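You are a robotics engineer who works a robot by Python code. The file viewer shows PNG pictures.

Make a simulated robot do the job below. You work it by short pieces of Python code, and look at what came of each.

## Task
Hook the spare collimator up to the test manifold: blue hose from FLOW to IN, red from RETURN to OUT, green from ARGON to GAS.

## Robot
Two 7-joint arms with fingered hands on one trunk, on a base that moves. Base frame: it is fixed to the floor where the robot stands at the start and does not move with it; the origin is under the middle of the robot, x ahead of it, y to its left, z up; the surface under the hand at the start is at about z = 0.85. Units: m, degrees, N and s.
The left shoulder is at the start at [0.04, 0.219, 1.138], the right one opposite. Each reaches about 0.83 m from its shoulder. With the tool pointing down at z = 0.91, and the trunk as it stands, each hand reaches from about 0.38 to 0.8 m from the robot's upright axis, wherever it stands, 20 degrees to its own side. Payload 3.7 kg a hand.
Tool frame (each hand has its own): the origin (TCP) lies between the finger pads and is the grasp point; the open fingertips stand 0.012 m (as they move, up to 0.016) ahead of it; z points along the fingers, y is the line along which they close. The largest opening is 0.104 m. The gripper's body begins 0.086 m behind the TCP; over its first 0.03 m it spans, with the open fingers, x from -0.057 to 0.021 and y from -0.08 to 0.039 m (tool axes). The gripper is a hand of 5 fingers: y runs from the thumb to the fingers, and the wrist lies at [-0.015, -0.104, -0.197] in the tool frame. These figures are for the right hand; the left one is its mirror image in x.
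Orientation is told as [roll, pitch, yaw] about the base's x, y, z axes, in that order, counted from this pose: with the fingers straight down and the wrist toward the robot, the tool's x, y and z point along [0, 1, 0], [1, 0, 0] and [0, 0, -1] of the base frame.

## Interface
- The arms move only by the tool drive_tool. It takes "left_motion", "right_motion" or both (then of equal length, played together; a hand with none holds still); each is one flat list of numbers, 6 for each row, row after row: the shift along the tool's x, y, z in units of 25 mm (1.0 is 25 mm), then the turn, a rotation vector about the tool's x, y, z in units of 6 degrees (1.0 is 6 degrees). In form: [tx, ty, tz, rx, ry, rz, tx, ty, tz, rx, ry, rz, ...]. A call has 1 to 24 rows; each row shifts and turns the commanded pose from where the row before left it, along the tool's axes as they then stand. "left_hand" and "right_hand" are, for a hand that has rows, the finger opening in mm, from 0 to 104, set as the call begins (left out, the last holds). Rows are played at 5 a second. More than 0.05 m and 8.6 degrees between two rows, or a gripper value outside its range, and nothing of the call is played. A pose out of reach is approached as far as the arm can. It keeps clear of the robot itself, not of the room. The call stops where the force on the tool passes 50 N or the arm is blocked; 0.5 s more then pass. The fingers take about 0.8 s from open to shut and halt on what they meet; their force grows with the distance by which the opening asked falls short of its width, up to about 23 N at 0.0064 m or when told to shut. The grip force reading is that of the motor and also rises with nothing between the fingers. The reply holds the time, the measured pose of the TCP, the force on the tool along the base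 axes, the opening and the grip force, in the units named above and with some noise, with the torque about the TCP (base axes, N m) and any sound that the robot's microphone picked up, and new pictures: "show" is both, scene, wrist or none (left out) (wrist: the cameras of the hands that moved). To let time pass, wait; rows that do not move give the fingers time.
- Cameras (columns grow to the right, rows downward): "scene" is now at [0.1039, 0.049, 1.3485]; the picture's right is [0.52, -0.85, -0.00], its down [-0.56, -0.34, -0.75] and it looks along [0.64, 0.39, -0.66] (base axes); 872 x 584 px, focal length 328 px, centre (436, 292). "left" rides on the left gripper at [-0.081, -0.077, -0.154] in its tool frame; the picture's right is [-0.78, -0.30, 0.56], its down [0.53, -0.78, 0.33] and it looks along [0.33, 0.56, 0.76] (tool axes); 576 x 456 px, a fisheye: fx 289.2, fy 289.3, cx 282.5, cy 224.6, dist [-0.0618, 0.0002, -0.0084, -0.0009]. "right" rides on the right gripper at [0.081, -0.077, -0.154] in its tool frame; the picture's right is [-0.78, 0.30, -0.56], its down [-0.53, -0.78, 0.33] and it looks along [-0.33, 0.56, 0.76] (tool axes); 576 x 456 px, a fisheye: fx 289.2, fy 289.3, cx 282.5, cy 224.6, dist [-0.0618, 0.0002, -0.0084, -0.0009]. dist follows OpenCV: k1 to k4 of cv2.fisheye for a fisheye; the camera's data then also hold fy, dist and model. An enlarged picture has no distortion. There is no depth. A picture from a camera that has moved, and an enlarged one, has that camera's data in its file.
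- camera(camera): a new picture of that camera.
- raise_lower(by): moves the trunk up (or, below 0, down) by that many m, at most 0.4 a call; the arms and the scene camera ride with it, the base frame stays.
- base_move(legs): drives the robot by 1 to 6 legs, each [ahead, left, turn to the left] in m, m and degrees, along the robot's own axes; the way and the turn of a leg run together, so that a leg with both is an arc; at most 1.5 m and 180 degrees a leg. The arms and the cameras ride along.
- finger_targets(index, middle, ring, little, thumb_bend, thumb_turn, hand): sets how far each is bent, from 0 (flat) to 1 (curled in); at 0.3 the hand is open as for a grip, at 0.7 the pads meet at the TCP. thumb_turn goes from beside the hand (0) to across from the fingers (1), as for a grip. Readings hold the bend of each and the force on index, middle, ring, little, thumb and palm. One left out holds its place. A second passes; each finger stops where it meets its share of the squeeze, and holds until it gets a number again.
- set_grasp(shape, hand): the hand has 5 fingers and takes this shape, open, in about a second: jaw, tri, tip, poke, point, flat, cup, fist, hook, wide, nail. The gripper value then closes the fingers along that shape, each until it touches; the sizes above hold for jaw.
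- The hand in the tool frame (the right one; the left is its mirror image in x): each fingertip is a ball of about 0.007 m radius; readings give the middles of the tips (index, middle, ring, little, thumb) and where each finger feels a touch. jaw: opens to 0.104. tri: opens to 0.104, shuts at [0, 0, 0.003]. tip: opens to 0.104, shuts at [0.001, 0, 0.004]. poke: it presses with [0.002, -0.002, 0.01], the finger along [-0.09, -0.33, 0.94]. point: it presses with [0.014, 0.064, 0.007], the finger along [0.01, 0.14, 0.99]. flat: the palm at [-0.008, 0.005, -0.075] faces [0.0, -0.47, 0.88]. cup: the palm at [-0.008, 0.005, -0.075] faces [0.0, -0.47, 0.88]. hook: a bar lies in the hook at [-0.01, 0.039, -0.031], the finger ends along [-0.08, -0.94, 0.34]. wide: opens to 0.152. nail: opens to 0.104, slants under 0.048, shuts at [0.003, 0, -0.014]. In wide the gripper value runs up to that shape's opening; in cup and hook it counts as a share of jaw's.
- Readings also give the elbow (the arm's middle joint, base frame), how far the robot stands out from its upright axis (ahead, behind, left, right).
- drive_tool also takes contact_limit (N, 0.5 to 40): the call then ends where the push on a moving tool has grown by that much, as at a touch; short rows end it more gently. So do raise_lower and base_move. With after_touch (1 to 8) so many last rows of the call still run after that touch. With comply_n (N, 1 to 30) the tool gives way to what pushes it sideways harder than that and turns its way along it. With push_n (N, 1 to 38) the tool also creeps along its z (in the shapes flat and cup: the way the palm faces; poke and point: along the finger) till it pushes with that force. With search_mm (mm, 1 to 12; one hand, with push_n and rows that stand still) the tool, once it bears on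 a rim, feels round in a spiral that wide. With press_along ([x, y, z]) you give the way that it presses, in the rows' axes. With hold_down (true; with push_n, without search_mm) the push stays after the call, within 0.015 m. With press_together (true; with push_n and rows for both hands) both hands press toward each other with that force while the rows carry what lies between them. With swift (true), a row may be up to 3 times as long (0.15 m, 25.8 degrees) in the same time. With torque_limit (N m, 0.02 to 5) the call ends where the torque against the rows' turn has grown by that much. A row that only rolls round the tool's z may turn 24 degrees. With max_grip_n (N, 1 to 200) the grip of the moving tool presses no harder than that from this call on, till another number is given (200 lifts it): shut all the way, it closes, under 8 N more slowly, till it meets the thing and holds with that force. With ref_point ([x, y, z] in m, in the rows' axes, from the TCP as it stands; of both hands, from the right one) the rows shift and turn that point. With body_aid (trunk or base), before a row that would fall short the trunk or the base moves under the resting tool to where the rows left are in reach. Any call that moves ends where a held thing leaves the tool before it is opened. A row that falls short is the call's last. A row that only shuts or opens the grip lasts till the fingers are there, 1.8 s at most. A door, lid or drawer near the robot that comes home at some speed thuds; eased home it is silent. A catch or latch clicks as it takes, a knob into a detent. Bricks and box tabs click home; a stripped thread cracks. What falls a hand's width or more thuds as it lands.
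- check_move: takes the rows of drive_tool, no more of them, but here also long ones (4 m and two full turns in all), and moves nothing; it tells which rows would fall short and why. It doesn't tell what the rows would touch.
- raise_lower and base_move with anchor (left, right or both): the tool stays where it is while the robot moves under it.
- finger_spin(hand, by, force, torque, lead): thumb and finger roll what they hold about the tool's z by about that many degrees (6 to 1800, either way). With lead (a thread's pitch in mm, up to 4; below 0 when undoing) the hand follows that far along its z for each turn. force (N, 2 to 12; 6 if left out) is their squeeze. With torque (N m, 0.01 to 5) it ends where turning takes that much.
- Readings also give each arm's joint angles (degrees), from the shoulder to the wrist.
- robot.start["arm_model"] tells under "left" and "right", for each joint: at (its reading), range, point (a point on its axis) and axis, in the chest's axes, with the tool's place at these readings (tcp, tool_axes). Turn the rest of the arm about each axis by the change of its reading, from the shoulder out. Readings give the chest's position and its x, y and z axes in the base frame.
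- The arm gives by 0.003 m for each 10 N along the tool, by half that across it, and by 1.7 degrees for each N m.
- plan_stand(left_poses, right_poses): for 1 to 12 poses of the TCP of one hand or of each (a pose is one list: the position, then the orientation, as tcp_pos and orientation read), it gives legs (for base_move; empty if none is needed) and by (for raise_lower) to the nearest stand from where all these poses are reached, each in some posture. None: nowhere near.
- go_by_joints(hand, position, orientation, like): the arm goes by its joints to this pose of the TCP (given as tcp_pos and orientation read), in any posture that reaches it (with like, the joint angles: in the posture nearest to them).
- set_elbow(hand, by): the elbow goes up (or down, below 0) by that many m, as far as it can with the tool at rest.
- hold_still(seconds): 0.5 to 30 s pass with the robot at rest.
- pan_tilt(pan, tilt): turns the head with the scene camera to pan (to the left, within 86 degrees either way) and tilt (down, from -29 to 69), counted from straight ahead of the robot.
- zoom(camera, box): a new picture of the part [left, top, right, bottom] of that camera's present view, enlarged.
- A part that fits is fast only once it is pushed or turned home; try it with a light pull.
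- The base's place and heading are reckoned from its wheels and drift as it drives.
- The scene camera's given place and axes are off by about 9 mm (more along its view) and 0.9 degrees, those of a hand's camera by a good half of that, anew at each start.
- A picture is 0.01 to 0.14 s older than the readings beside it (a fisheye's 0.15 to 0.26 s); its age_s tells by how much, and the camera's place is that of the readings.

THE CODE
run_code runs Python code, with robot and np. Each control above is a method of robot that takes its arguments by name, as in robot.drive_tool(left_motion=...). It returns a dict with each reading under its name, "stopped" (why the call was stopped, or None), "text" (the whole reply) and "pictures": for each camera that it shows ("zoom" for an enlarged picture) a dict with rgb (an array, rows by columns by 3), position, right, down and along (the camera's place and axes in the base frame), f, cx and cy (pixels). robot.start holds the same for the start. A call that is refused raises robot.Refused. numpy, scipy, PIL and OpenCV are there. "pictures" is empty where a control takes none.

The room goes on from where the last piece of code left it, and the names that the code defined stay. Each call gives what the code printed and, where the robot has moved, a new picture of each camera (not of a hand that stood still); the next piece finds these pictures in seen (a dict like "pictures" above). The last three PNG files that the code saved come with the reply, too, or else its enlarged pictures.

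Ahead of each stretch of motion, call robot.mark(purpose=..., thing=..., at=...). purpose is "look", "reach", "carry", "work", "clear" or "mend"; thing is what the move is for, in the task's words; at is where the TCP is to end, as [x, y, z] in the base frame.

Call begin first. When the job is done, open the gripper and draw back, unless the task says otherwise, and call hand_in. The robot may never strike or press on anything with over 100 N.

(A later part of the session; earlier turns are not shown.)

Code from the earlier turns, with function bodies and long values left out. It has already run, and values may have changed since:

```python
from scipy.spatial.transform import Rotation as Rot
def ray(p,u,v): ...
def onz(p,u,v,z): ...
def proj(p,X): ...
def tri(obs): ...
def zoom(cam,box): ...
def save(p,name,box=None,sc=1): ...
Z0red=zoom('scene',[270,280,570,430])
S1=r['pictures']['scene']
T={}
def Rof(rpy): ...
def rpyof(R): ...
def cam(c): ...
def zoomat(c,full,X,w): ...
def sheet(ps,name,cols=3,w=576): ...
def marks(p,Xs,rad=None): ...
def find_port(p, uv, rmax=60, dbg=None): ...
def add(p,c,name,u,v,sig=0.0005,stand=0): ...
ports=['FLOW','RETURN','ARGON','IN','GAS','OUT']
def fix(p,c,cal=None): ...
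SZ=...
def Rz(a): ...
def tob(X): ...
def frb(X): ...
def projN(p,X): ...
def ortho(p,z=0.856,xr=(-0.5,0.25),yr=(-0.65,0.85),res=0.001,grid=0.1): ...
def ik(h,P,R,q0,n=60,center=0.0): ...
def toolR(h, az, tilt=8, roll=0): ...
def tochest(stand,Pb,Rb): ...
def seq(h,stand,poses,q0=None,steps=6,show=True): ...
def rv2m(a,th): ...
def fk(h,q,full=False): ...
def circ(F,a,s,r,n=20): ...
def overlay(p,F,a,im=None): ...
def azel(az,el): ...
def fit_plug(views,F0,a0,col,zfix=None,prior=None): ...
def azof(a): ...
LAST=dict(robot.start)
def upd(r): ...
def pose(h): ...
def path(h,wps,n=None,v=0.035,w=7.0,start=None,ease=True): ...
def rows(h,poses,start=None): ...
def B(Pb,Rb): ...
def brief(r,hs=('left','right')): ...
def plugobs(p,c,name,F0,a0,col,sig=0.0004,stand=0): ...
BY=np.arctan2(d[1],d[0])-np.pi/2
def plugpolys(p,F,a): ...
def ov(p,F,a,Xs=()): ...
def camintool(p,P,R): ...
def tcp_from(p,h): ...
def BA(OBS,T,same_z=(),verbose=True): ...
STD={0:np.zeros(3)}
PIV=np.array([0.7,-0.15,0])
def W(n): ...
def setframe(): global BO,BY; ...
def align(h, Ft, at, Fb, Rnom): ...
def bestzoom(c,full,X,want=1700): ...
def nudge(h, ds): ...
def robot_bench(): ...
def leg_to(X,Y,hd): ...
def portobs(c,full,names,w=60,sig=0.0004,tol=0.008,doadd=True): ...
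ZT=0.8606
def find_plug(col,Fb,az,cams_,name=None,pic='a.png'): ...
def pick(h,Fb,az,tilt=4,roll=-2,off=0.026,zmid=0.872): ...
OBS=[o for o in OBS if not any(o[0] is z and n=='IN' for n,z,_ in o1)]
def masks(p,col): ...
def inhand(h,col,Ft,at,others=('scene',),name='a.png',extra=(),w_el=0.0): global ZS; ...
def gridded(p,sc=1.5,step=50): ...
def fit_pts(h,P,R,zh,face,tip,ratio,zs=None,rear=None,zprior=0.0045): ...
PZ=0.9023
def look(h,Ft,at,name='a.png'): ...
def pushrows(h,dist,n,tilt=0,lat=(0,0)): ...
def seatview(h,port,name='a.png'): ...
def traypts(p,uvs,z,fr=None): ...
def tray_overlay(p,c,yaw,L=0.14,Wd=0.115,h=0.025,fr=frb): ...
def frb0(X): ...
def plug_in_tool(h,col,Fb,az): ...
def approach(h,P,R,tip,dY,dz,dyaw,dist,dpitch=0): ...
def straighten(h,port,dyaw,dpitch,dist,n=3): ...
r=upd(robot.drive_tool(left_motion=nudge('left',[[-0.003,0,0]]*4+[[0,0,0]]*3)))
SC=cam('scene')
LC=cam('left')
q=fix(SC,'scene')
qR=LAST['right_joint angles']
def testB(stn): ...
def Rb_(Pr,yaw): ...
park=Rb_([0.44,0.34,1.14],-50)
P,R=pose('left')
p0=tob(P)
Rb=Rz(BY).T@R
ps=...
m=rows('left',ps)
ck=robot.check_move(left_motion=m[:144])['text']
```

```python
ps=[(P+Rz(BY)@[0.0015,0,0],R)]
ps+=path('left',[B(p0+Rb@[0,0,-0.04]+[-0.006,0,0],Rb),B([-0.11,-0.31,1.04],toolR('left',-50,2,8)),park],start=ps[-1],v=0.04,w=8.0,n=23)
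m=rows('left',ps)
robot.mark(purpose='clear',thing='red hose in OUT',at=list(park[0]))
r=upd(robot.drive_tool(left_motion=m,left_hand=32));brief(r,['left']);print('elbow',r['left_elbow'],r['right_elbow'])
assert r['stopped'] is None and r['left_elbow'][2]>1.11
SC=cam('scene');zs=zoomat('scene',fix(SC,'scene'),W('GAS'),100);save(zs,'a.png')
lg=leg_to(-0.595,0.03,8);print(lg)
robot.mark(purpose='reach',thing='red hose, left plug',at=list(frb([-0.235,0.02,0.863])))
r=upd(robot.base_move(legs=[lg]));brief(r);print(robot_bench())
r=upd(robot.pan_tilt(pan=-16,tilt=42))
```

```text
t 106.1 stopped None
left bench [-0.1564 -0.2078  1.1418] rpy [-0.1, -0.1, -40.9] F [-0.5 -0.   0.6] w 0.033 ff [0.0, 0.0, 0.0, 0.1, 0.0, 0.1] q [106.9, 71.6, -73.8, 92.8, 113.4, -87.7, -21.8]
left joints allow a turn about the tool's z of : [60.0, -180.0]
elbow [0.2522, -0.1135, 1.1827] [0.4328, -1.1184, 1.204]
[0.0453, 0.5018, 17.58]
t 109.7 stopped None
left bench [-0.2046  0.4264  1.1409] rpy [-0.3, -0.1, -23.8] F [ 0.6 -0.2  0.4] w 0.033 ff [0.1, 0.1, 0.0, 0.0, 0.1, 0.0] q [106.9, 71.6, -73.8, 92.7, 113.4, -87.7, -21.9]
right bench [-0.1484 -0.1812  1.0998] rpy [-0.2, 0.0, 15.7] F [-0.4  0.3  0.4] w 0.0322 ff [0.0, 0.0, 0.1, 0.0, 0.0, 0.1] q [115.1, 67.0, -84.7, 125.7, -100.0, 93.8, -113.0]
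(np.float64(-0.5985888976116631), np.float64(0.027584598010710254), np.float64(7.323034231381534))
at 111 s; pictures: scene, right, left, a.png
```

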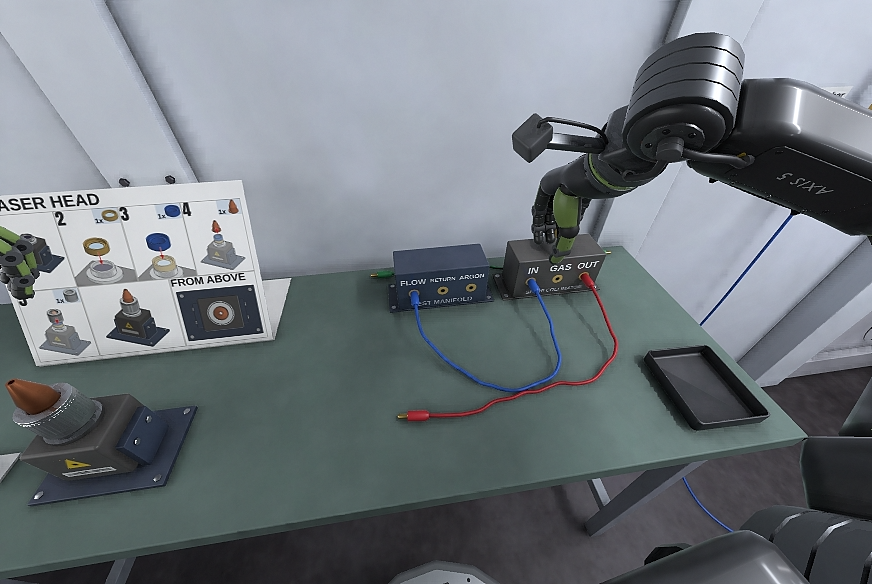

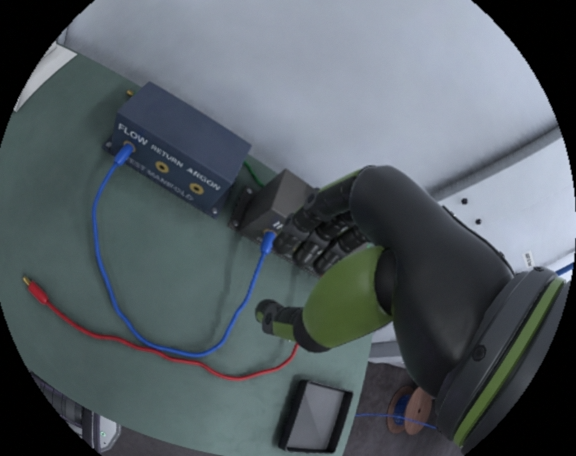

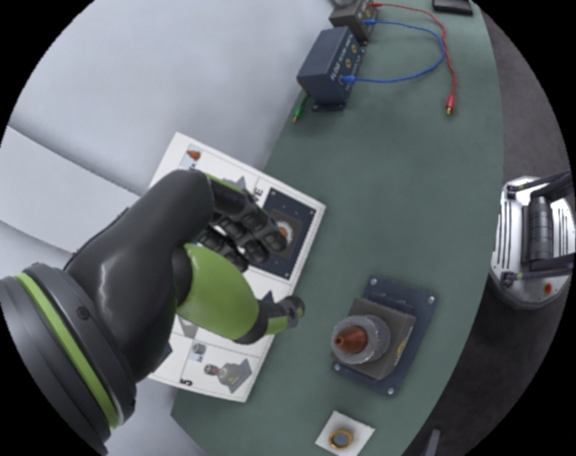

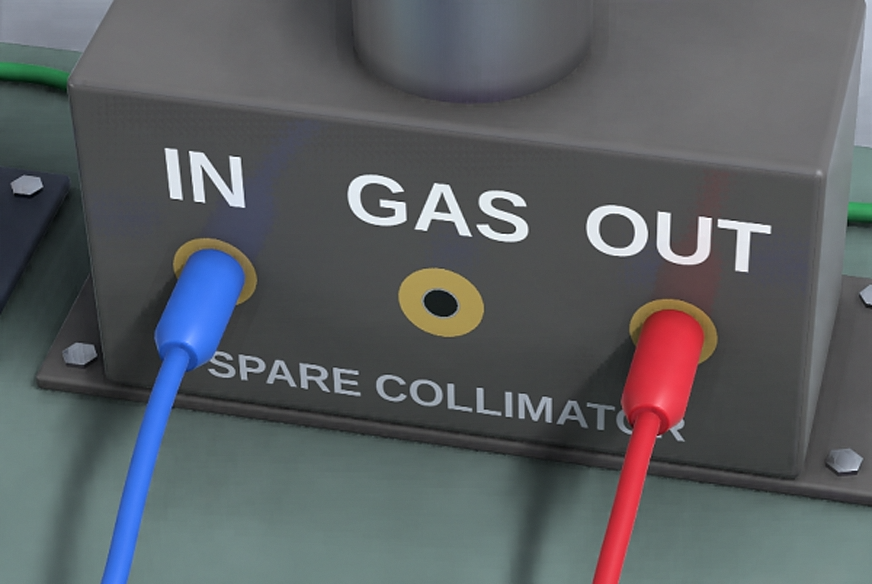

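```python
CUR=2;STD[2]=STD[1].copy()
SC=cam('scene');LC=cam('left');RC=cam('right')
o1=portobs('scene',SC,['RETURN','ARGON','GAS'],146,tol=0.02);o2=portobs('right',RC,['RETURN','ARGON'],60,tol=0.02);o3=portobs('left',LC,['RETURN','ARGON','GAS'],14,tol=0.02,sig=0.0008)
BA(OBS,T,SZ);setframe();print(robot_bench());YP={k:tob(W(k))[1] for k in ports}
res=find_plug('red',(-0.238,0.04),90,('scene','right','left'),'rLF')
resg=find_plug('green',(0.124,0.078),90,('scene','left'),'gLF','b.png')
save(ortho(fix(SC,'scene'),xr=(-0.38,0.22),yr=(-0.62,0.35),res=0.0008),'c.png')
```

```text
RETURN scene off mm [ 0.56 -0.48] ring-hole [-0.1  -0.24] areas 2318 438
ARGON scene off mm [ 0.43 -0.38] ring-hole [-0.05 -0.28] areas 2263 427
GAS scene off mm [0.58 0.61] ring-hole [-0.16 -0.23] areas 2097 421
RETURN right off mm [-1.12 -0.47] ring-hole [ 0.16 -0.37] areas 6801 1293
ARGON right off mm [-0.87 -0.48] ring-hole [ 0.12 -0.36] areas 6542 1235
RETURN left off mm [-0.82  0.87] ring-hole [-0.33  0.09] areas 3089 569
ARGON left off mm [-0.67  0.87] ring-hole [-0.37  0.07] areas 3002 538
GAS left off mm [0.74 0.59] ring-hole [-0.39  0.08] areas 2643 519
scene [ -4.9   3.  -12.6] [-0.51 -0.13  0.41] sd [0.8 1.  0.5] [0.08 0.07 0.03]
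left [-0.2  0.6 -5.3] [-0.11  0.66  0.18] sd [0.6 0.6 0.9] [0.08 0.08 0.05]
right [-0.7  0.8  4.7] [-0.02  0.   -0.07] sd [0.6 0.6 0.6] [0.09 0.08 0.08]
stand 1 [-0.8391 -0.8424] -0.3293881119347113
stand 2 [-1.327  -0.7361] -0.6499203629342686
ARGON [ 0.6883 -0.1066  0.9017] [0.5 0.3 0.5] ['s0.2', 's0.3', 'r0.3', 'l1.0', 'r1.2', 'l0.3', 's0.2', 's0.1', 'l0.7', 's0.6', 'r0.6', 'l0.3']
FLOW [0.6493 0.0069 0.9017] [0.4 0.3 0.5] ['s0.4', 's0.1', 'r0.1', 'l1.2', 'r0.2', 's0.1', 'l0.3']
GAS [ 0.7505 -0.2858  0.9021] [0.6 0.4 0.6] ['s0.3', 's0.1', 'r0.2', 'l0.7', 's0.2', 's0.3', 'l0.2', 's0.3', 'l0.5', 's0.2', 'l0.0']
IN [ 0.7309 -0.2292  0.9021] [0.6 0.4 0.6] ['s0.3', 's0.2', 'r0.1', 'l0.7', 's0.2', 's0.2', 'l0.4', 'l0.4']
OUT [ 0.7701 -0.3425  0.9021] [0.7 0.5 0.6] ['s0.4', 's0.1', 'r0.4', 's0.1', 's0.4', 'l0.2', 's0.4']
RETURN [ 0.6688 -0.0499  0.9017] [0.4 0.3 0.5] ['s0.2', 's0.1', 'r0.2', 'l1.2', 'r0.8', 'l0.3', 's0.1', 's0.2', 's0.7', 'r0.8', 'l0.3']
bLF [0.5883 0.1682 0.8603] [0.5 0.3 0.5] ['r0.1', 's0.1', 's0.3', 'l0.4', 's0.1', 'r1.0']
bRF [ 0.7432 -0.4637  0.8611] [1.  0.7 0.7] ['s0.1', 'l0.8', 's0.1', 'l1.4']
gRF [ 0.9283 -0.4244  0.8606] [1.3 0.9 0.5] ['l0.0']
rRF [0.4752 0.0616 0.8602] [0.7 0.4 0.8] ['s0.3', 's0.4', 'l1.4']
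(np.float64(-0.5992648793145376), np.float64(0.02403055438406479), np.float64(7.677517575418314))
scene 1959 [-0.24    0.0339  0.8606] [83.3  0. ]
right 1886 [-0.2407  0.0344  0.8606] [83.1  0. ]
left 1962 [-0.2401  0.0358  0.8606] [83.7  0. ]
scene 1959 [0.123  0.0767 0.8606] [90.  0.]
left 2149 [0.1221 0.0791 0.8606] [88.8  0. ]
at 111 s; pictures: a.png, b.png, c.png
```

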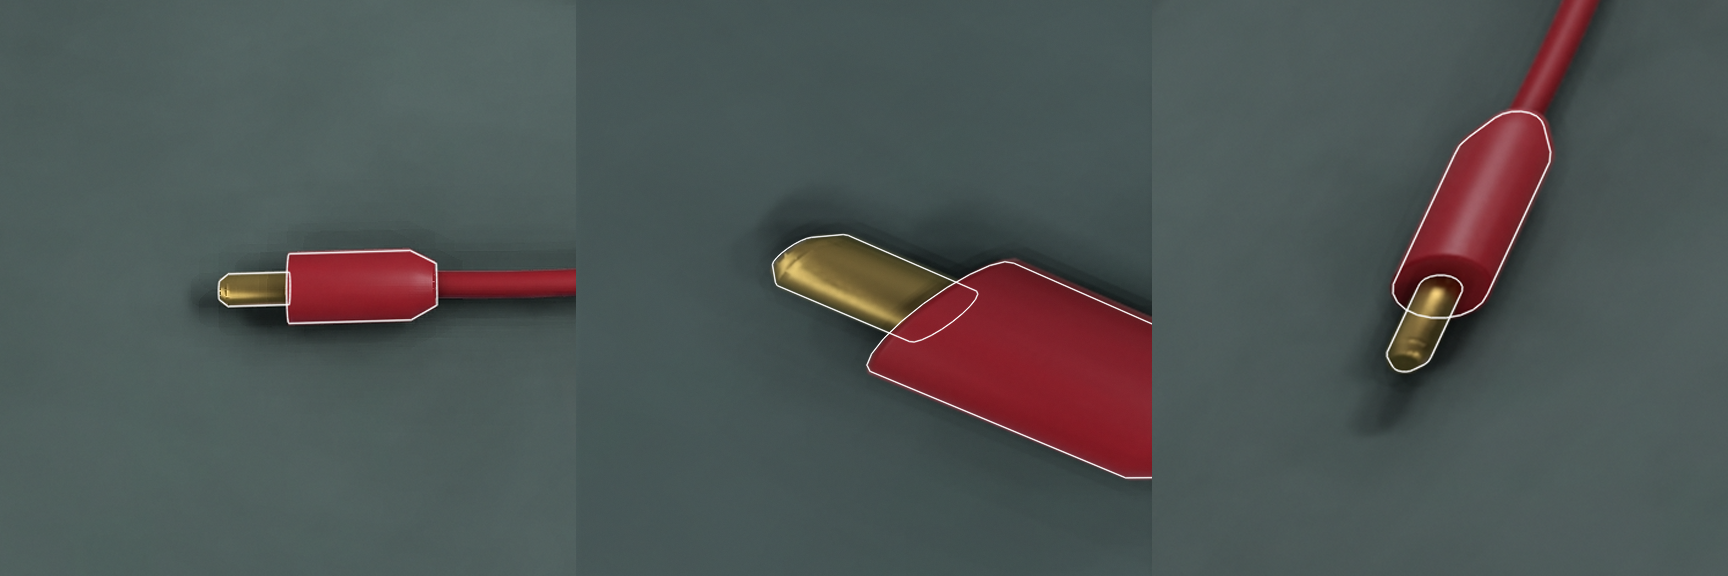

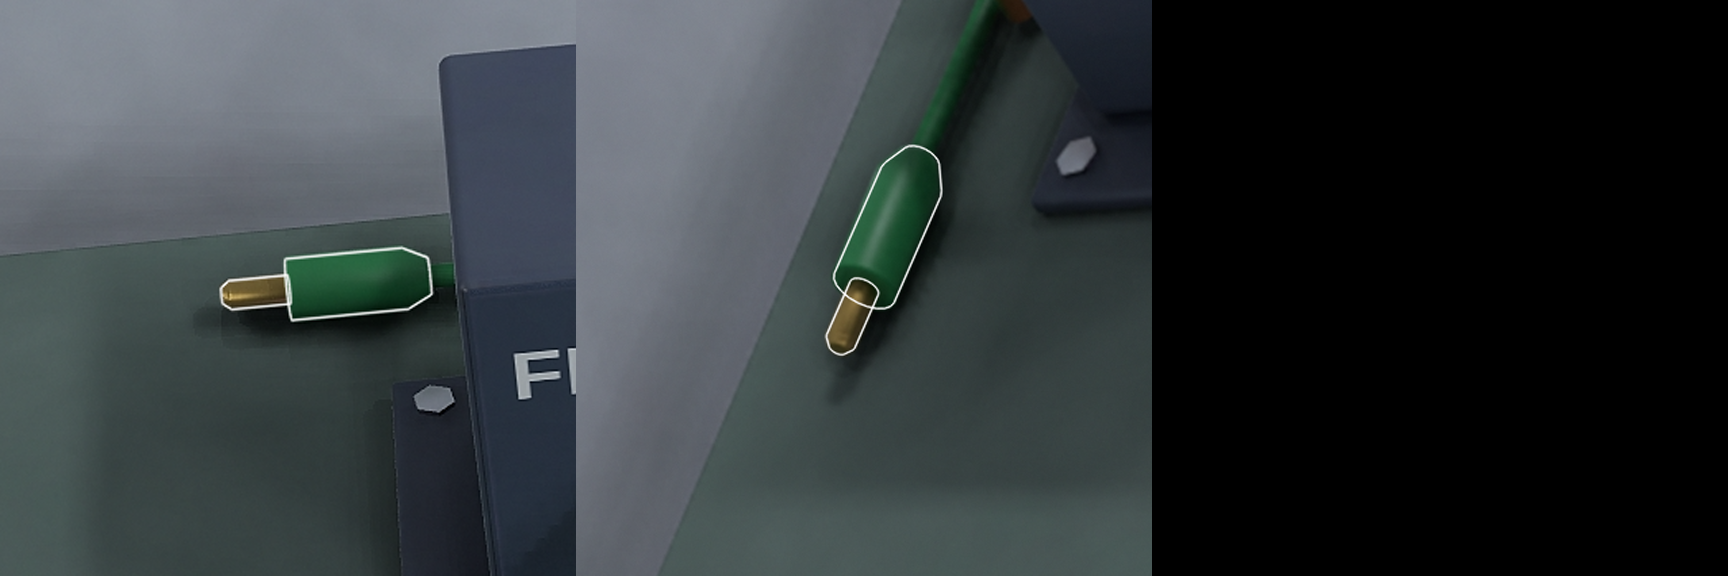

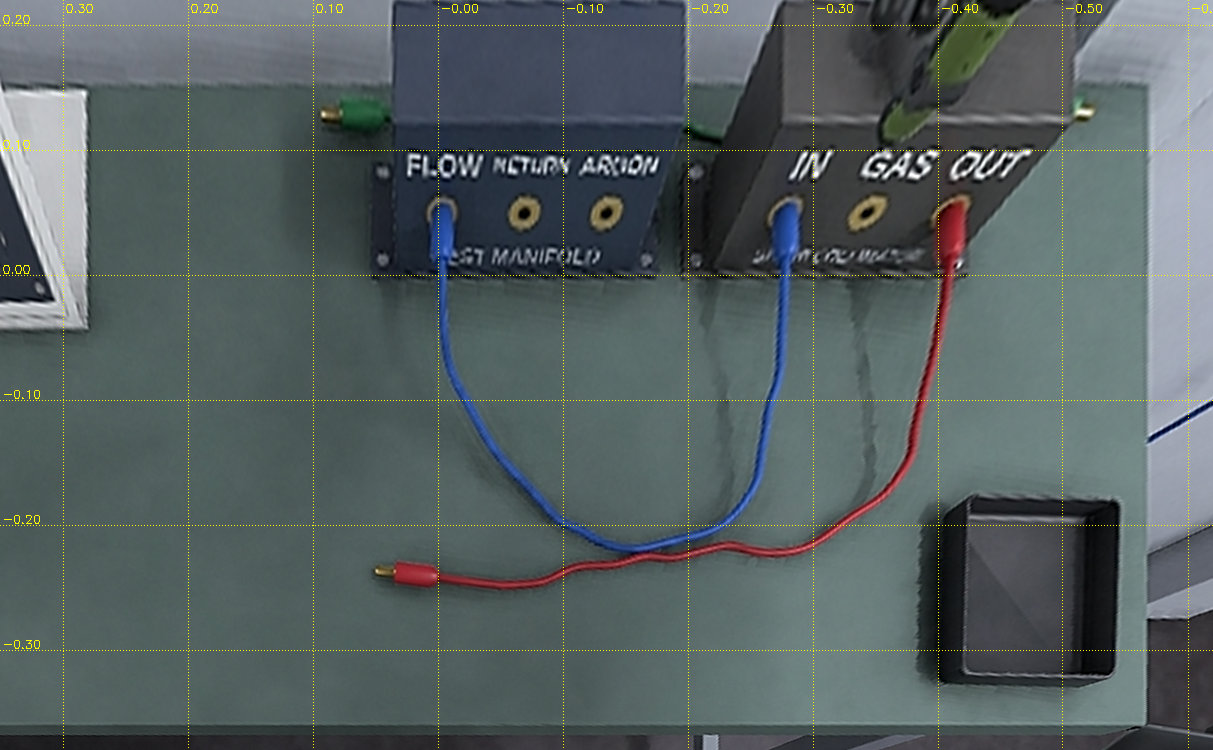

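```python
Fb=np.array([-0.2404,0.0345,ZT]);az=83.3;G=Fb-0.0195*azel(az,0)
ps=path('right',[B([-0.21,-0.04,0.99],toolR('right',az+1,3,-1)),B([G[0],G[1],0.91],toolR('right',az,4,-2))],v=0.038);ps+=[ps[-1]]*2
m=rows('right',ps);ck=robot.check_move(right_motion=m)['text'];print(len(ps),ck);assert ck.startswith('every')
robot.mark(purpose='reach',thing='red hose, left plug',at=list(frb([G[0],G[1],0.863])))
r=upd(robot.drive_tool(right_motion=m,right_hand=32,max_grip_n=200));brief(r,['right'])
res=find_plug('red',Fb,az,('right','scene'))
```

```text
12 every row is in reach
right fingertips at the last pose, as now bent (base frame): [[0.436, -0.044, 0.907], [0.439, -0.061, 0.905], [0.443, -0.076, 0.908], [0.447, -0.092, 0.919], [0.391, -0.059, 0.906]]
t 113.7 stopped None
right bench [-0.2446  0.0147  0.9098] rpy [3.8, -2.1, 11.8] F [-0.4  0.3  0.2] w 0.0321 ff [0.1, 0.0, 0.1, 0.0, 0.0, 0.0] q [96.8, 23.1, -105.3, 138.8, -127.3, 100.3, -48.0]
left_mean force : [0.13, -0.49, -0.03]
right_mean force : [-0.2, -0.13, -0.04]
right joints allow a turn about the tool's z of : [260.0, -90.0]
right 1549 [-0.2417  0.0353  0.8606] [83.7  0. ]
scene 1959 [-0.1758  0.0367  0.8606] [15.5  0. ]
at 114 s; pictures: scene, right, a.png
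```

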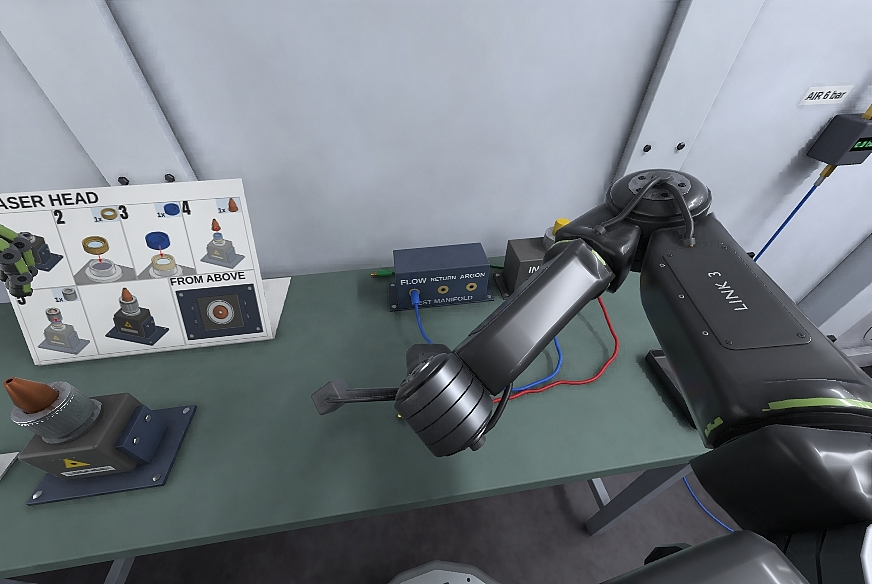

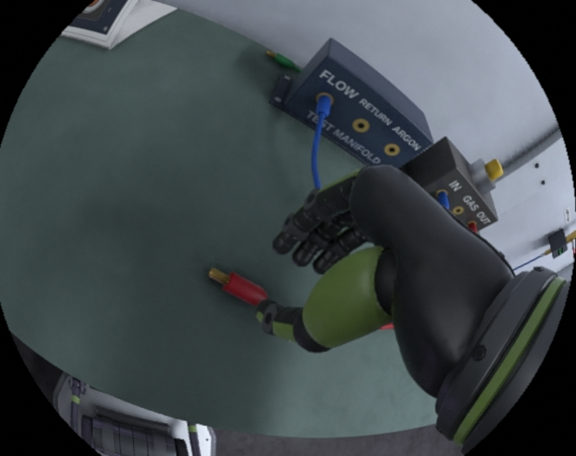

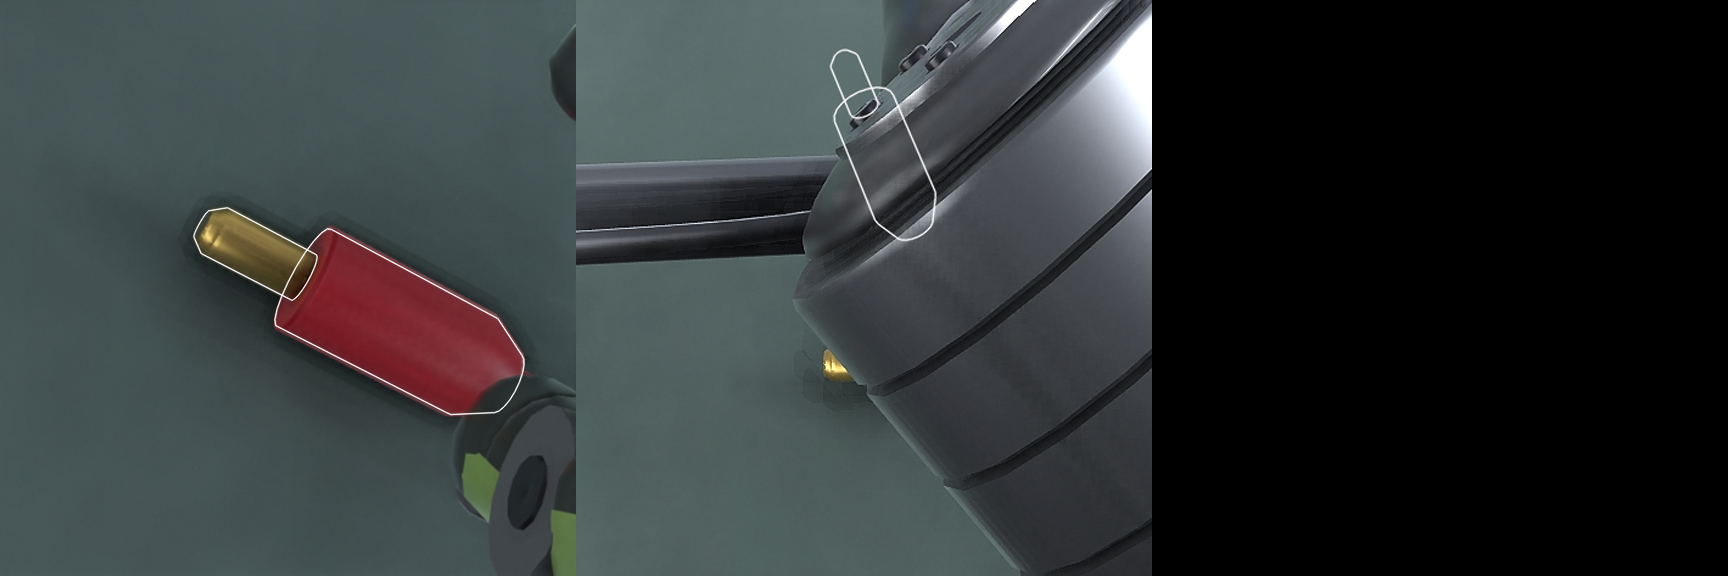

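```python
Fb=np.array([-0.2412,0.035,ZT]);az=83.5
r=pick('right',Fb,az,off=0.0195,zmid=0.870)
def plug_in_tool(h,col,Fb,az,zt=0.0045):
    HC=cam(h);P,R=tcp_from(HC,h);F=frb([Fb[0],Fb[1],ZT]);z=bestzoom(h,HC,F,1400);q=fix(z,h)
    Ff,af=fit_plug([q],F,Rz(BY)@azel(az,0),col,zfix=ZT)
    o=R.T@(q['position']-P);d=R.T@(Ff-q['position']);Ft=o+d*(zt-o[2])/d[2]
    print('plug in tool',R.T@(Ff-P),Ft,R.T@af);save(overlay(q,Ff,af),'a.png');return Ft,R.T@af
Ft,at=plug_in_tool('right','red',Fb,az)
```

```text
t 116.3 stopped stopped in row 4 (right hand): the force on the tool changed by as much as was asked; the commanded pose now lies on the row's line, as far along as the tool got
right bench [-0.242   0.0173  0.8636] rpy [4.2, -1.8, 11.8] F [ 0.5 -0.1  0.2] w 0.0321 ff [0.0, 0.0, 0.0, 0.0, 0.0, 0.0] q [91.2, 21.9, -112.1, 136.1, -136.7, 98.1, -46.0]
right joints allow a turn about the tool's z of : [260.0, -90.0]
stopped in row 4 (right hand) : the force on the tool changed by as much as was asked; the commanded pose now lies on the row's line, as far along as the tool got
aim [-0.2434  0.0156  0.8606]
plug in tool [ 0.0185 -0.0012  0.0052] [ 0.0188 -0.0015  0.0045] [0.9973 0.0012 0.0729]
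at 116 s; pictures: scene, right, a.png
```

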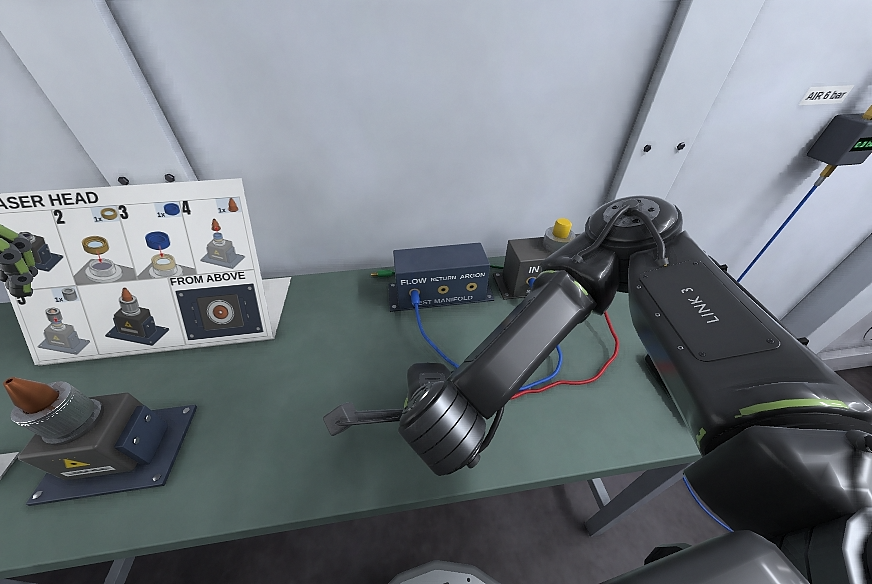

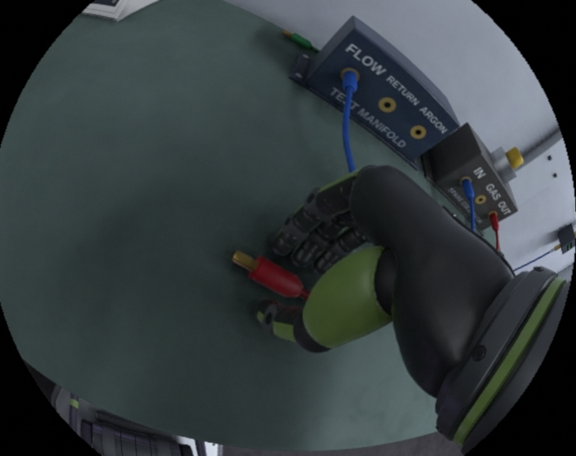

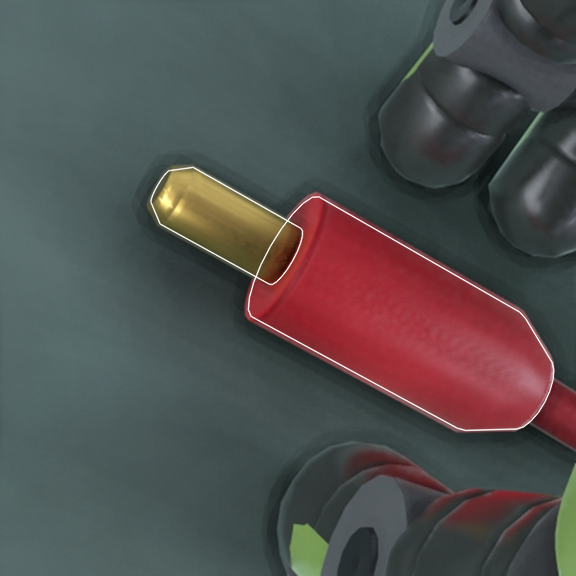

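```python
a=azel(az,0)
r=upd(robot.drive_tool(right_motion=nudge('right',[-0.0007*a+[-0.0005,0,-0.0012]])))
r=upd(robot.drive_tool(right_motion=[0]*36,right_hand=0));brief(r,['right']);print(r['right_fingertips'],r['right_gripper_force'])
Ft,at,P,R=inhand('right','red',np.array([0.0195,0,0.0045]),at,('left',))
```

```text
t 119.6 stopped None
right bench [-0.242   0.0159  0.8629] rpy [4.1, -2.1, 12.0] F [-0.1 -1.1  3. ] w 0.0031 ff [11.2, 12.0, 0.0, 0.0, 22.3, 0.0] q [91.2, 21.9, -112.2, 136.3, -136.7, 98.3, -45.9]
left_mean force : [-0.04, 0.22, 0.19]
right_mean force : [0.03, -0.12, 2.48]
right_touch : [[0.0128, 0.0013, 0.0036], [-0.0098, 0.0055, 0.0064], None, None, [-0.0003, -0.0106, 0.003]]
right joints allow a turn about the tool's z of : [260.0, -90.0]
[[0.0143, 0.0036, 0.0034], [-0.0108, 0.0093, 0.004], [-0.0276, 0.0036, 0.001], [-0.0429, 0.0038, -0.013], [-0.0012, -0.0151, 0.0028]] 23.0
in tool [ 0.0202 -0.005   0.0072] [ 0.9648 -0.2045  0.1652] bench [-0.2455  0.0367  0.8575] tip [-0.2469  0.0525  0.8558] [95.1 -6.2] TCP [-0.2431  0.0157  0.8636]
at 123 s; pictures: scene, right, a.png
```

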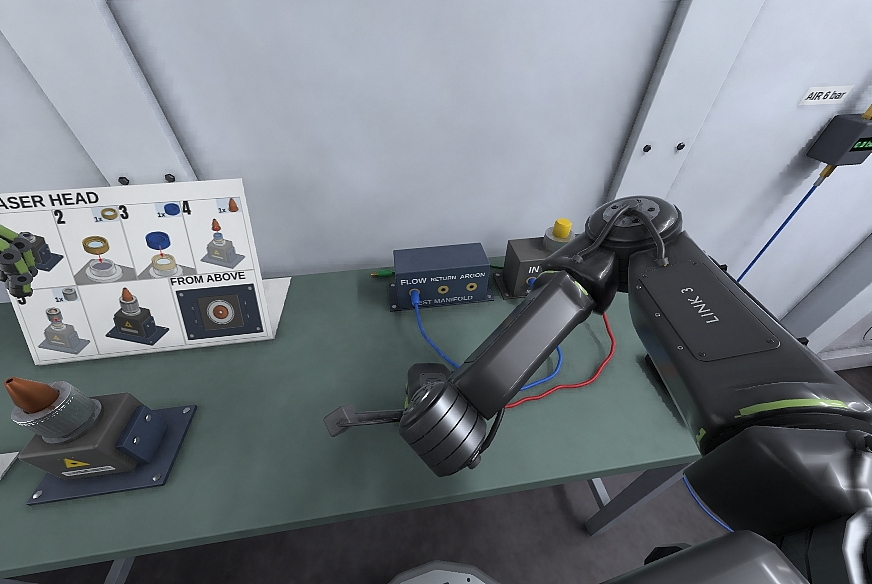

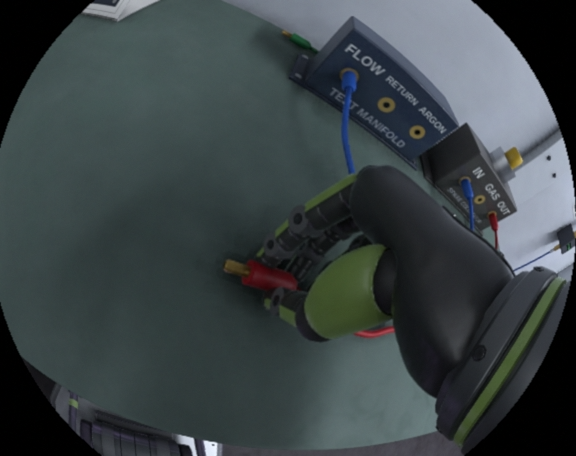

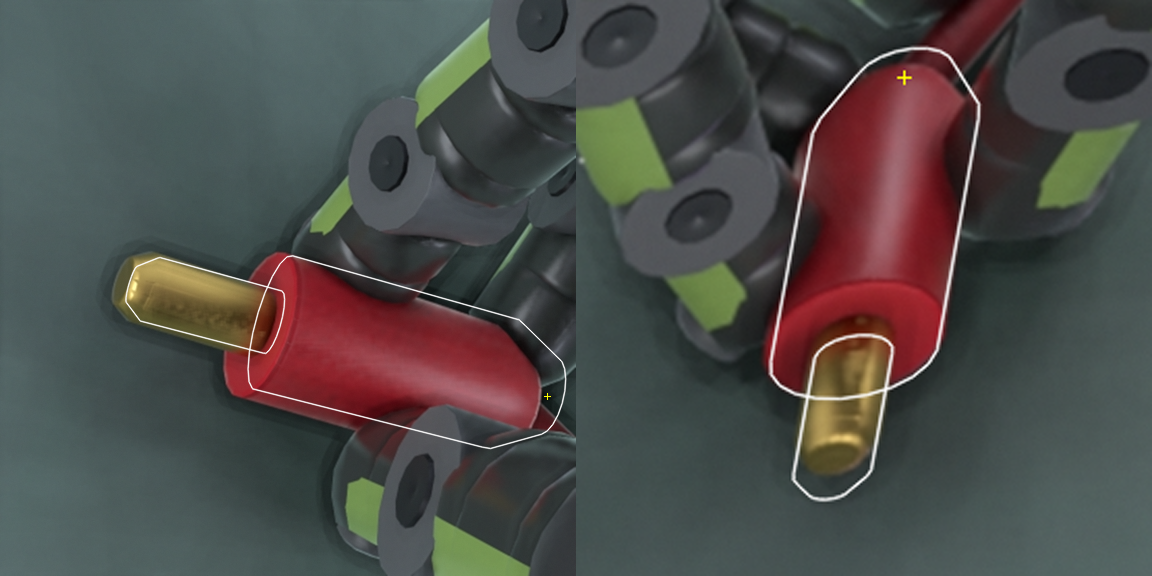

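```python
HC=cam('right');P,R=tcp_from(HC,'right')
Ft=np.array([0.022,-0.0065,0.0048]);at=np.array([0.968,-0.245,0.05]);at/=np.linalg.norm(at)
zh=zoomat('right',fix(HC,'right'),P+R@Ft,90);save(ov(zh,P+R@Ft,R@at),'c.png')
tg=align('right',Ft,at,[-0.036,YP['RETURN'],PZ+0.001],toolR('right',-13,4,20));p0=tob(P)
print(rpyof(Rz(BY).T@tg[1]),tob(tg[0]))
ps=path('right',[B(p0+[0.006,0,0.05],toolR('right',78,4,0)),B([-0.17,-0.02,0.96],toolR('right',38,4,9)),B([-0.095,-0.058,0.925],toolR('right',-6,4,18)),tg],v=0.032,w=7.2,start=(P,R));ps+=[ps[-1]]*2
m=rows('right',ps,start=(P,R));print(len(ps));ck=robot.check_move(right_motion=m)['text'];print(ck);assert ck.startswith('every')
robot.mark(purpose='carry',thing='red hose to RETURN',at=list(tg[0]))
r=upd(robot.drive_tool(right_motion=m));brief(r,['right']);print(r['right_fingertips'],r['right_gripper_force'])
def look3(h,Ft,at,port,other='left'):
    HC=cam(h);SC=cam('scene');OC=cam(other);P,R=tcp_from(HC,h);F=P+R@Ft;a=R@at
    zh=zoomat(h,fix(HC,h),F,90);zs=zoomat('scene',fix(SC,'scene'),F,40);zo=zoomat(other,fix(OC,other),(F+W(port))/2,12)
    print('TCP cam',tob(P),'read',tob(pose(h)[0]),'front',tob(F),'tip',tob(F+0.016*a),np.round(azof(a),1),'port',tob(W(port)),zo['f'])
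    ex=[W(k) for k in ports]
    sheet([ov(zh,F,a,ex),ov(zo,F,a,ex),ov(zs,F,a,ex)[:576,148:724]],'a.png',3)
    sheet([zh,zo,zs['rgb'][:576,148:724]],'b.png',3);return P,R,zh,zo,zs
P,R,zh,zo,zs=look3('right',Ft,at,'RETURN')
```

```text
[  -1.9244   18.6054 -104.9851] [-0.0591 -0.062   0.9065]
19
every row is in reach
right fingertips at the last pose, as now bent (base frame): [[0.627, -0.073, 0.896], [0.603, -0.08, 0.894], [0.586, -0.076, 0.902], [0.572, -0.08, 0.914], [0.611, -0.057, 0.903]]
t 126.8 stopped None
right bench [-0.0574 -0.0623  0.902 ] rpy [-2.4, 18.7, -86.9] F [-0.6  0.8 -1.1] w 0.0 ff [13.6, 10.1, 0.0, 0.0, 22.9, 0.1] q [96.4, 26.1, -103.3, 78.6, -85.4, 98.9, -16.8]
left_mean force : [-0.14, -0.07, 0.07]
right_mean force : [0.17, -0.19, -0.5]
right_touch : [[0.0058, 0.005, 0.0043], [-0.0089, 0.0064, 0.0076], None, None, [-0.0001, -0.0084, 0.0057]]
right joints allow a turn about the tool's z of : [210.0, -140.0]
[[0.0072, 0.0062, 0.0053], [-0.0101, 0.0102, 0.0059], [-0.0266, -0.0038, -0.0017], [-0.0429, 0.0015, -0.0123], [-0.0011, -0.0131, 0.0043]] 20.8
TCP cam [-0.058  -0.0627  0.9035] read [-0.0574 -0.0623  0.902 ] front [-0.0349 -0.0606  0.9002] tip [-0.0189 -0.0606  0.9   ] [ 0.  -0.5] port [-0.0001 -0.06    0.9017] 2148.8
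at 127 s; pictures: scene, right, c.png, a.png, b.png
```

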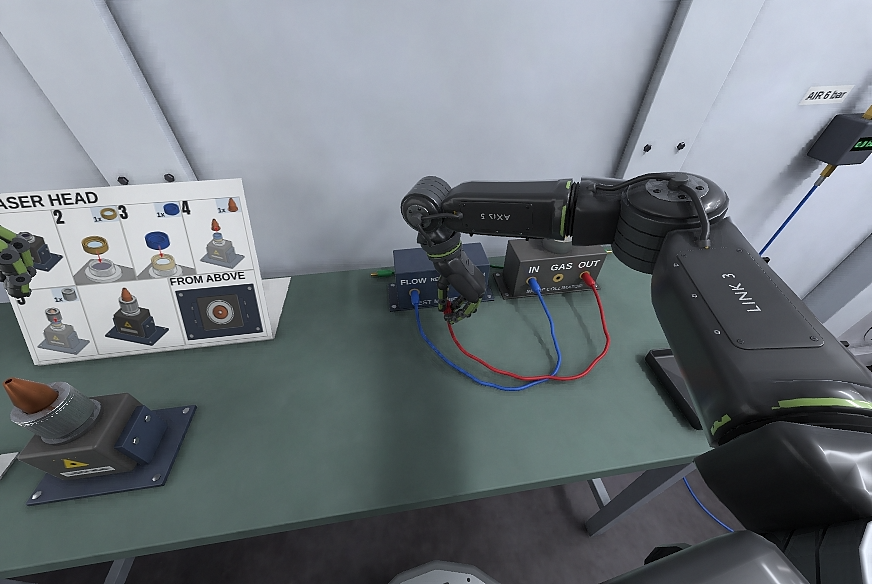

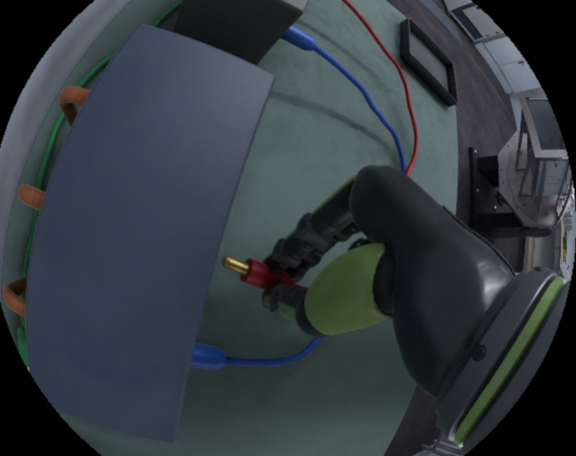

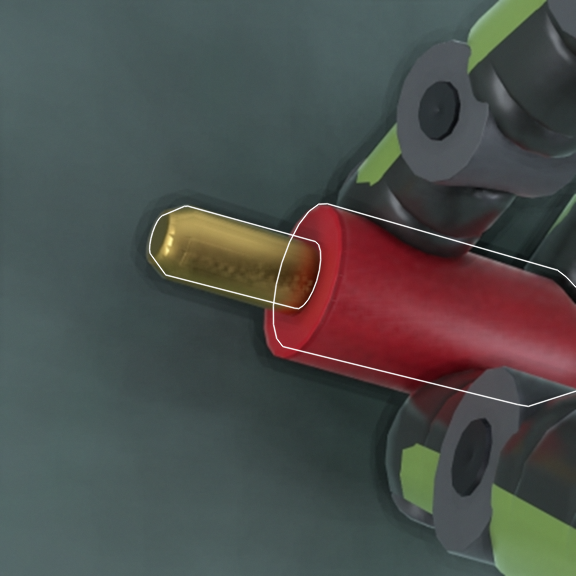

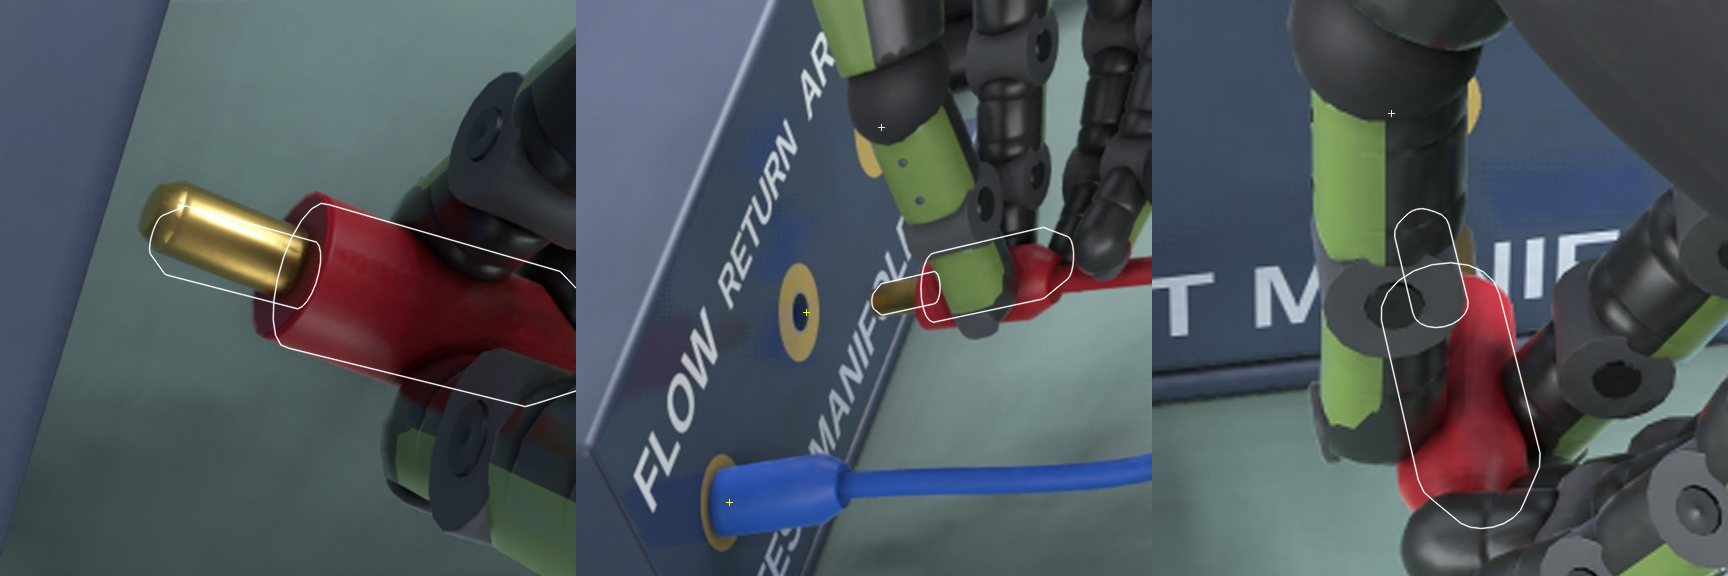

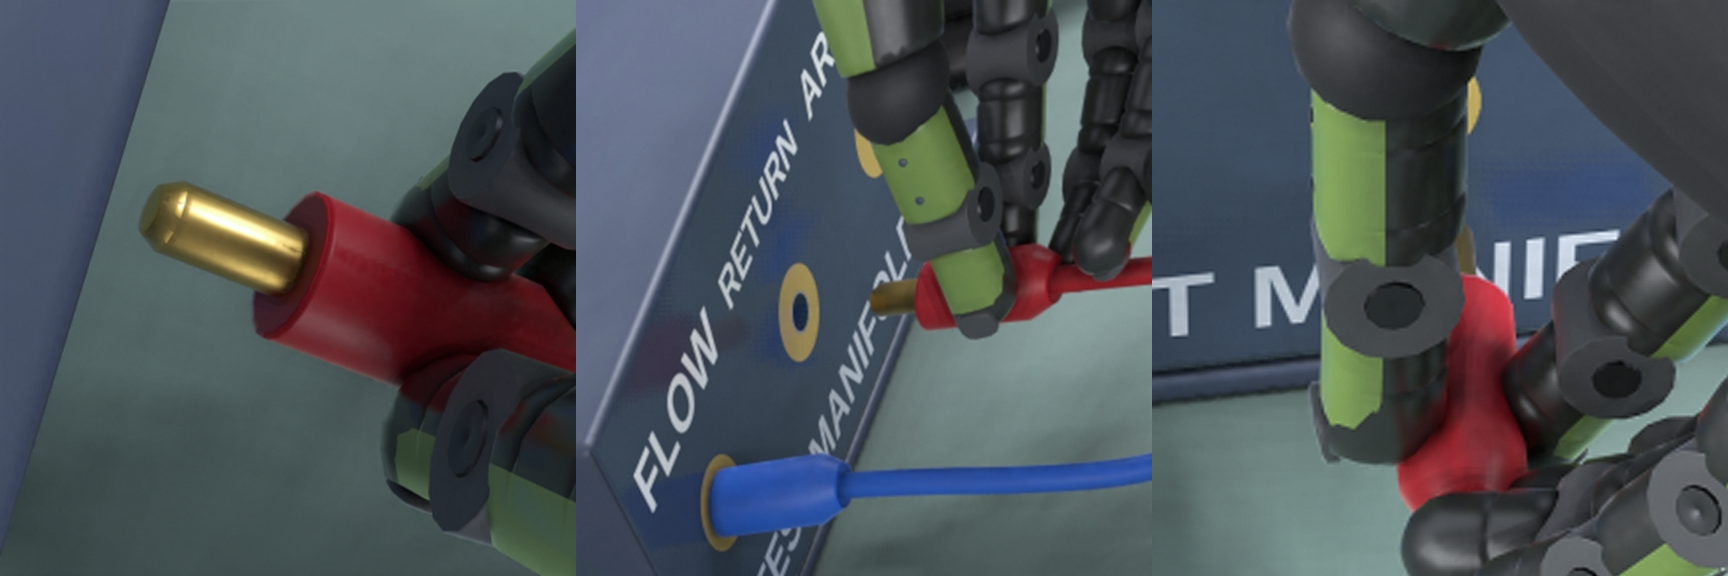

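```python
def tri_pin(h,P,R,zh,zo,port,portuv,tipH,tipO,faceH,faceO,other='left'):
    qh=fix(zh,h);qo=fix(zo,other);off=proj(qo,W(port))-np.array(portuv)
    Xt,e=tri([(qh,*tipH),(qo,*(np.array(tipO)+off))]);Xf,e2=tri([(qh,*faceH),(qo,*(np.array(faceO)+off))]);a=(Xt-Xf);L=np.linalg.norm(a);a/=L
    print('tip',tob(Xt),e,'face',tob(Xf),e2,'len',round(L,4),np.round(azof(a),1),'tool',R.T@(Xf-P),R.T@a);return Xt,Xf,a
Xt,Xf,a=tri_pin('right',P,R,zh,zo,'RETURN',(223,312),(152,216),(297,301),(292,266),(351,296))
Ft2,at2=fit_pts('right',P,R,zh,(292,266),(152,216),0.33,None,None,zprior=0.007)
F=Xt-0.016*a
sheet([ov(zh,F,a),ov(zo,F,a,[W('RETURN')]),ov(zs,F,a,[W('RETURN')])[:576,148:724]],'a.png',3)
```

```text
tip [-0.0186 -0.0624  0.898 ] [0.0003, 0.0003] face [-0.0341 -0.061   0.8977] [0.0002, 0.0002] len 0.0156 [-5.3  1.3] tool [ 0.023  -0.0055  0.0071] [ 0.9856 -0.1692 -0.0081]
in tool [ 0.0223 -0.0046  0.0087] [ 0.9843 -0.1699  0.047 ] bench [-0.035  -0.0612  0.8959] tip [-0.019  -0.0623  0.8954] [-4.2 -1.7] res [-0.  -0.1  0.   0.6  0.2 -0.2  0.2  0.4]
at 127 s; pictures: a.png
```

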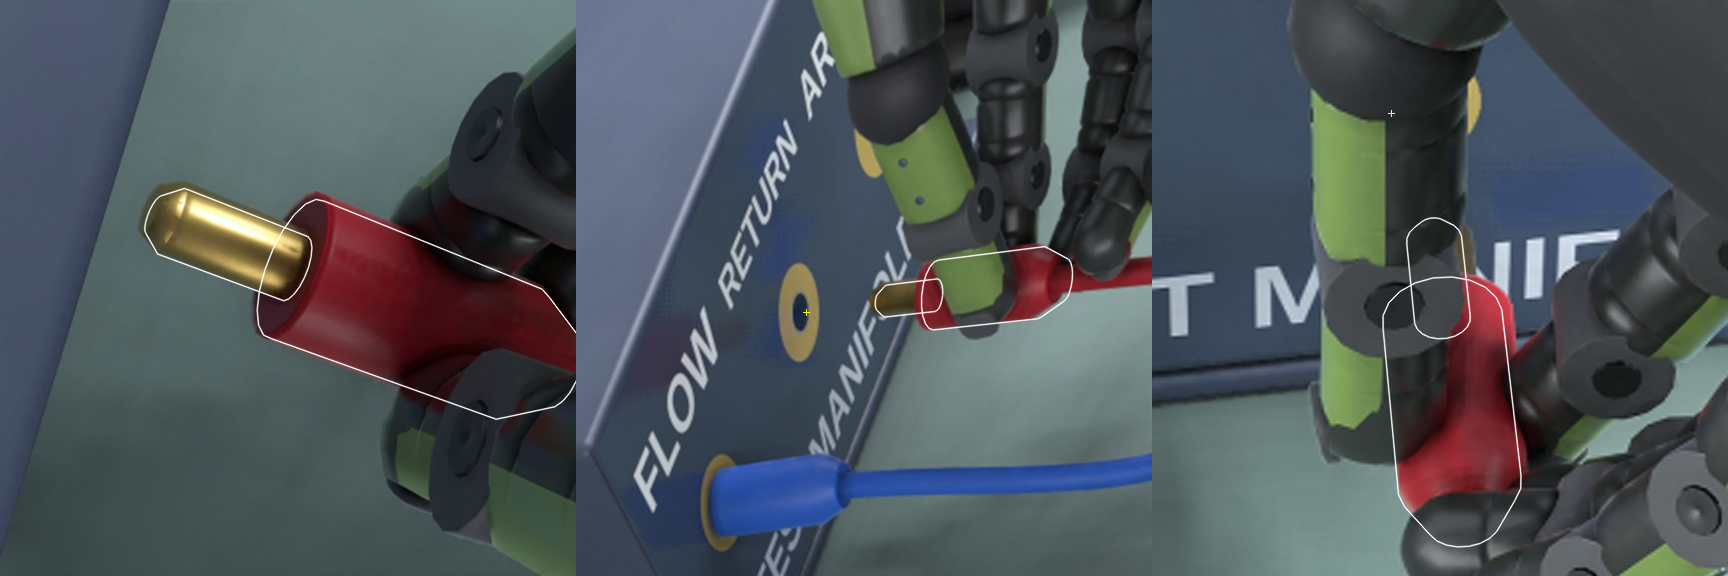

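```python
Ft,at=R.T@(F-P),R.T@a
def to_hole(h,P,R,tip,d,dyaw,dpitch=0,n=3):
    Q=Rz(np.radians(dyaw))@Rot.from_rotvec(Rz(BY)@[0,-np.radians(dpitch),0]).as_matrix();tg=(tip+Q@(P-tip)+Rz(BY)@np.array(d),Q@R)
    ps=path(h,[tg],n=n,start=(P,R));return rows(h,ps+[tg]*2,start=(P,R))
r=upd(robot.drive_tool(right_motion=to_hole('right',P,R,Xt,[0.0145,0.0032,0.0037],5)));brief(r,['right'])
P,R,zh,zo,zs=look3('right',Ft,at,'RETURN')
```

```text
t 127.8 stopped None
right bench [-0.0428 -0.0632  0.906 ] rpy [-2.6, 19.0, -82.0] F [ 0.2  0.5 -0.1] w 0.0 ff [13.6, 10.1, 0.0, 0.0, 23.0, 0.1] q [96.6, 25.1, -103.3, 75.4, -86.6, 98.7, -24.0]
left_mean force : [-0.02, 0.21, -0.14]
right_mean force : [0.2, -0.19, -0.66]
right_touch : [[0.0044, 0.0049, 0.0051], [-0.0087, 0.0066, 0.0076], None, None, [-0.0001, -0.0089, 0.0049]]
right joints allow a turn about the tool's z of : [210.0, -130.0]
TCP cam [-0.0449 -0.0629  0.909 ] read [-0.0428 -0.0632  0.906 ] front [-0.0217 -0.0592  0.9031] tip [-0.0057 -0.0593  0.9034] [-0.4  1.1] port [-0.0001 -0.06    0.9017] 2148.8
at 128 s; pictures: scene, right, a.png, b.png
```

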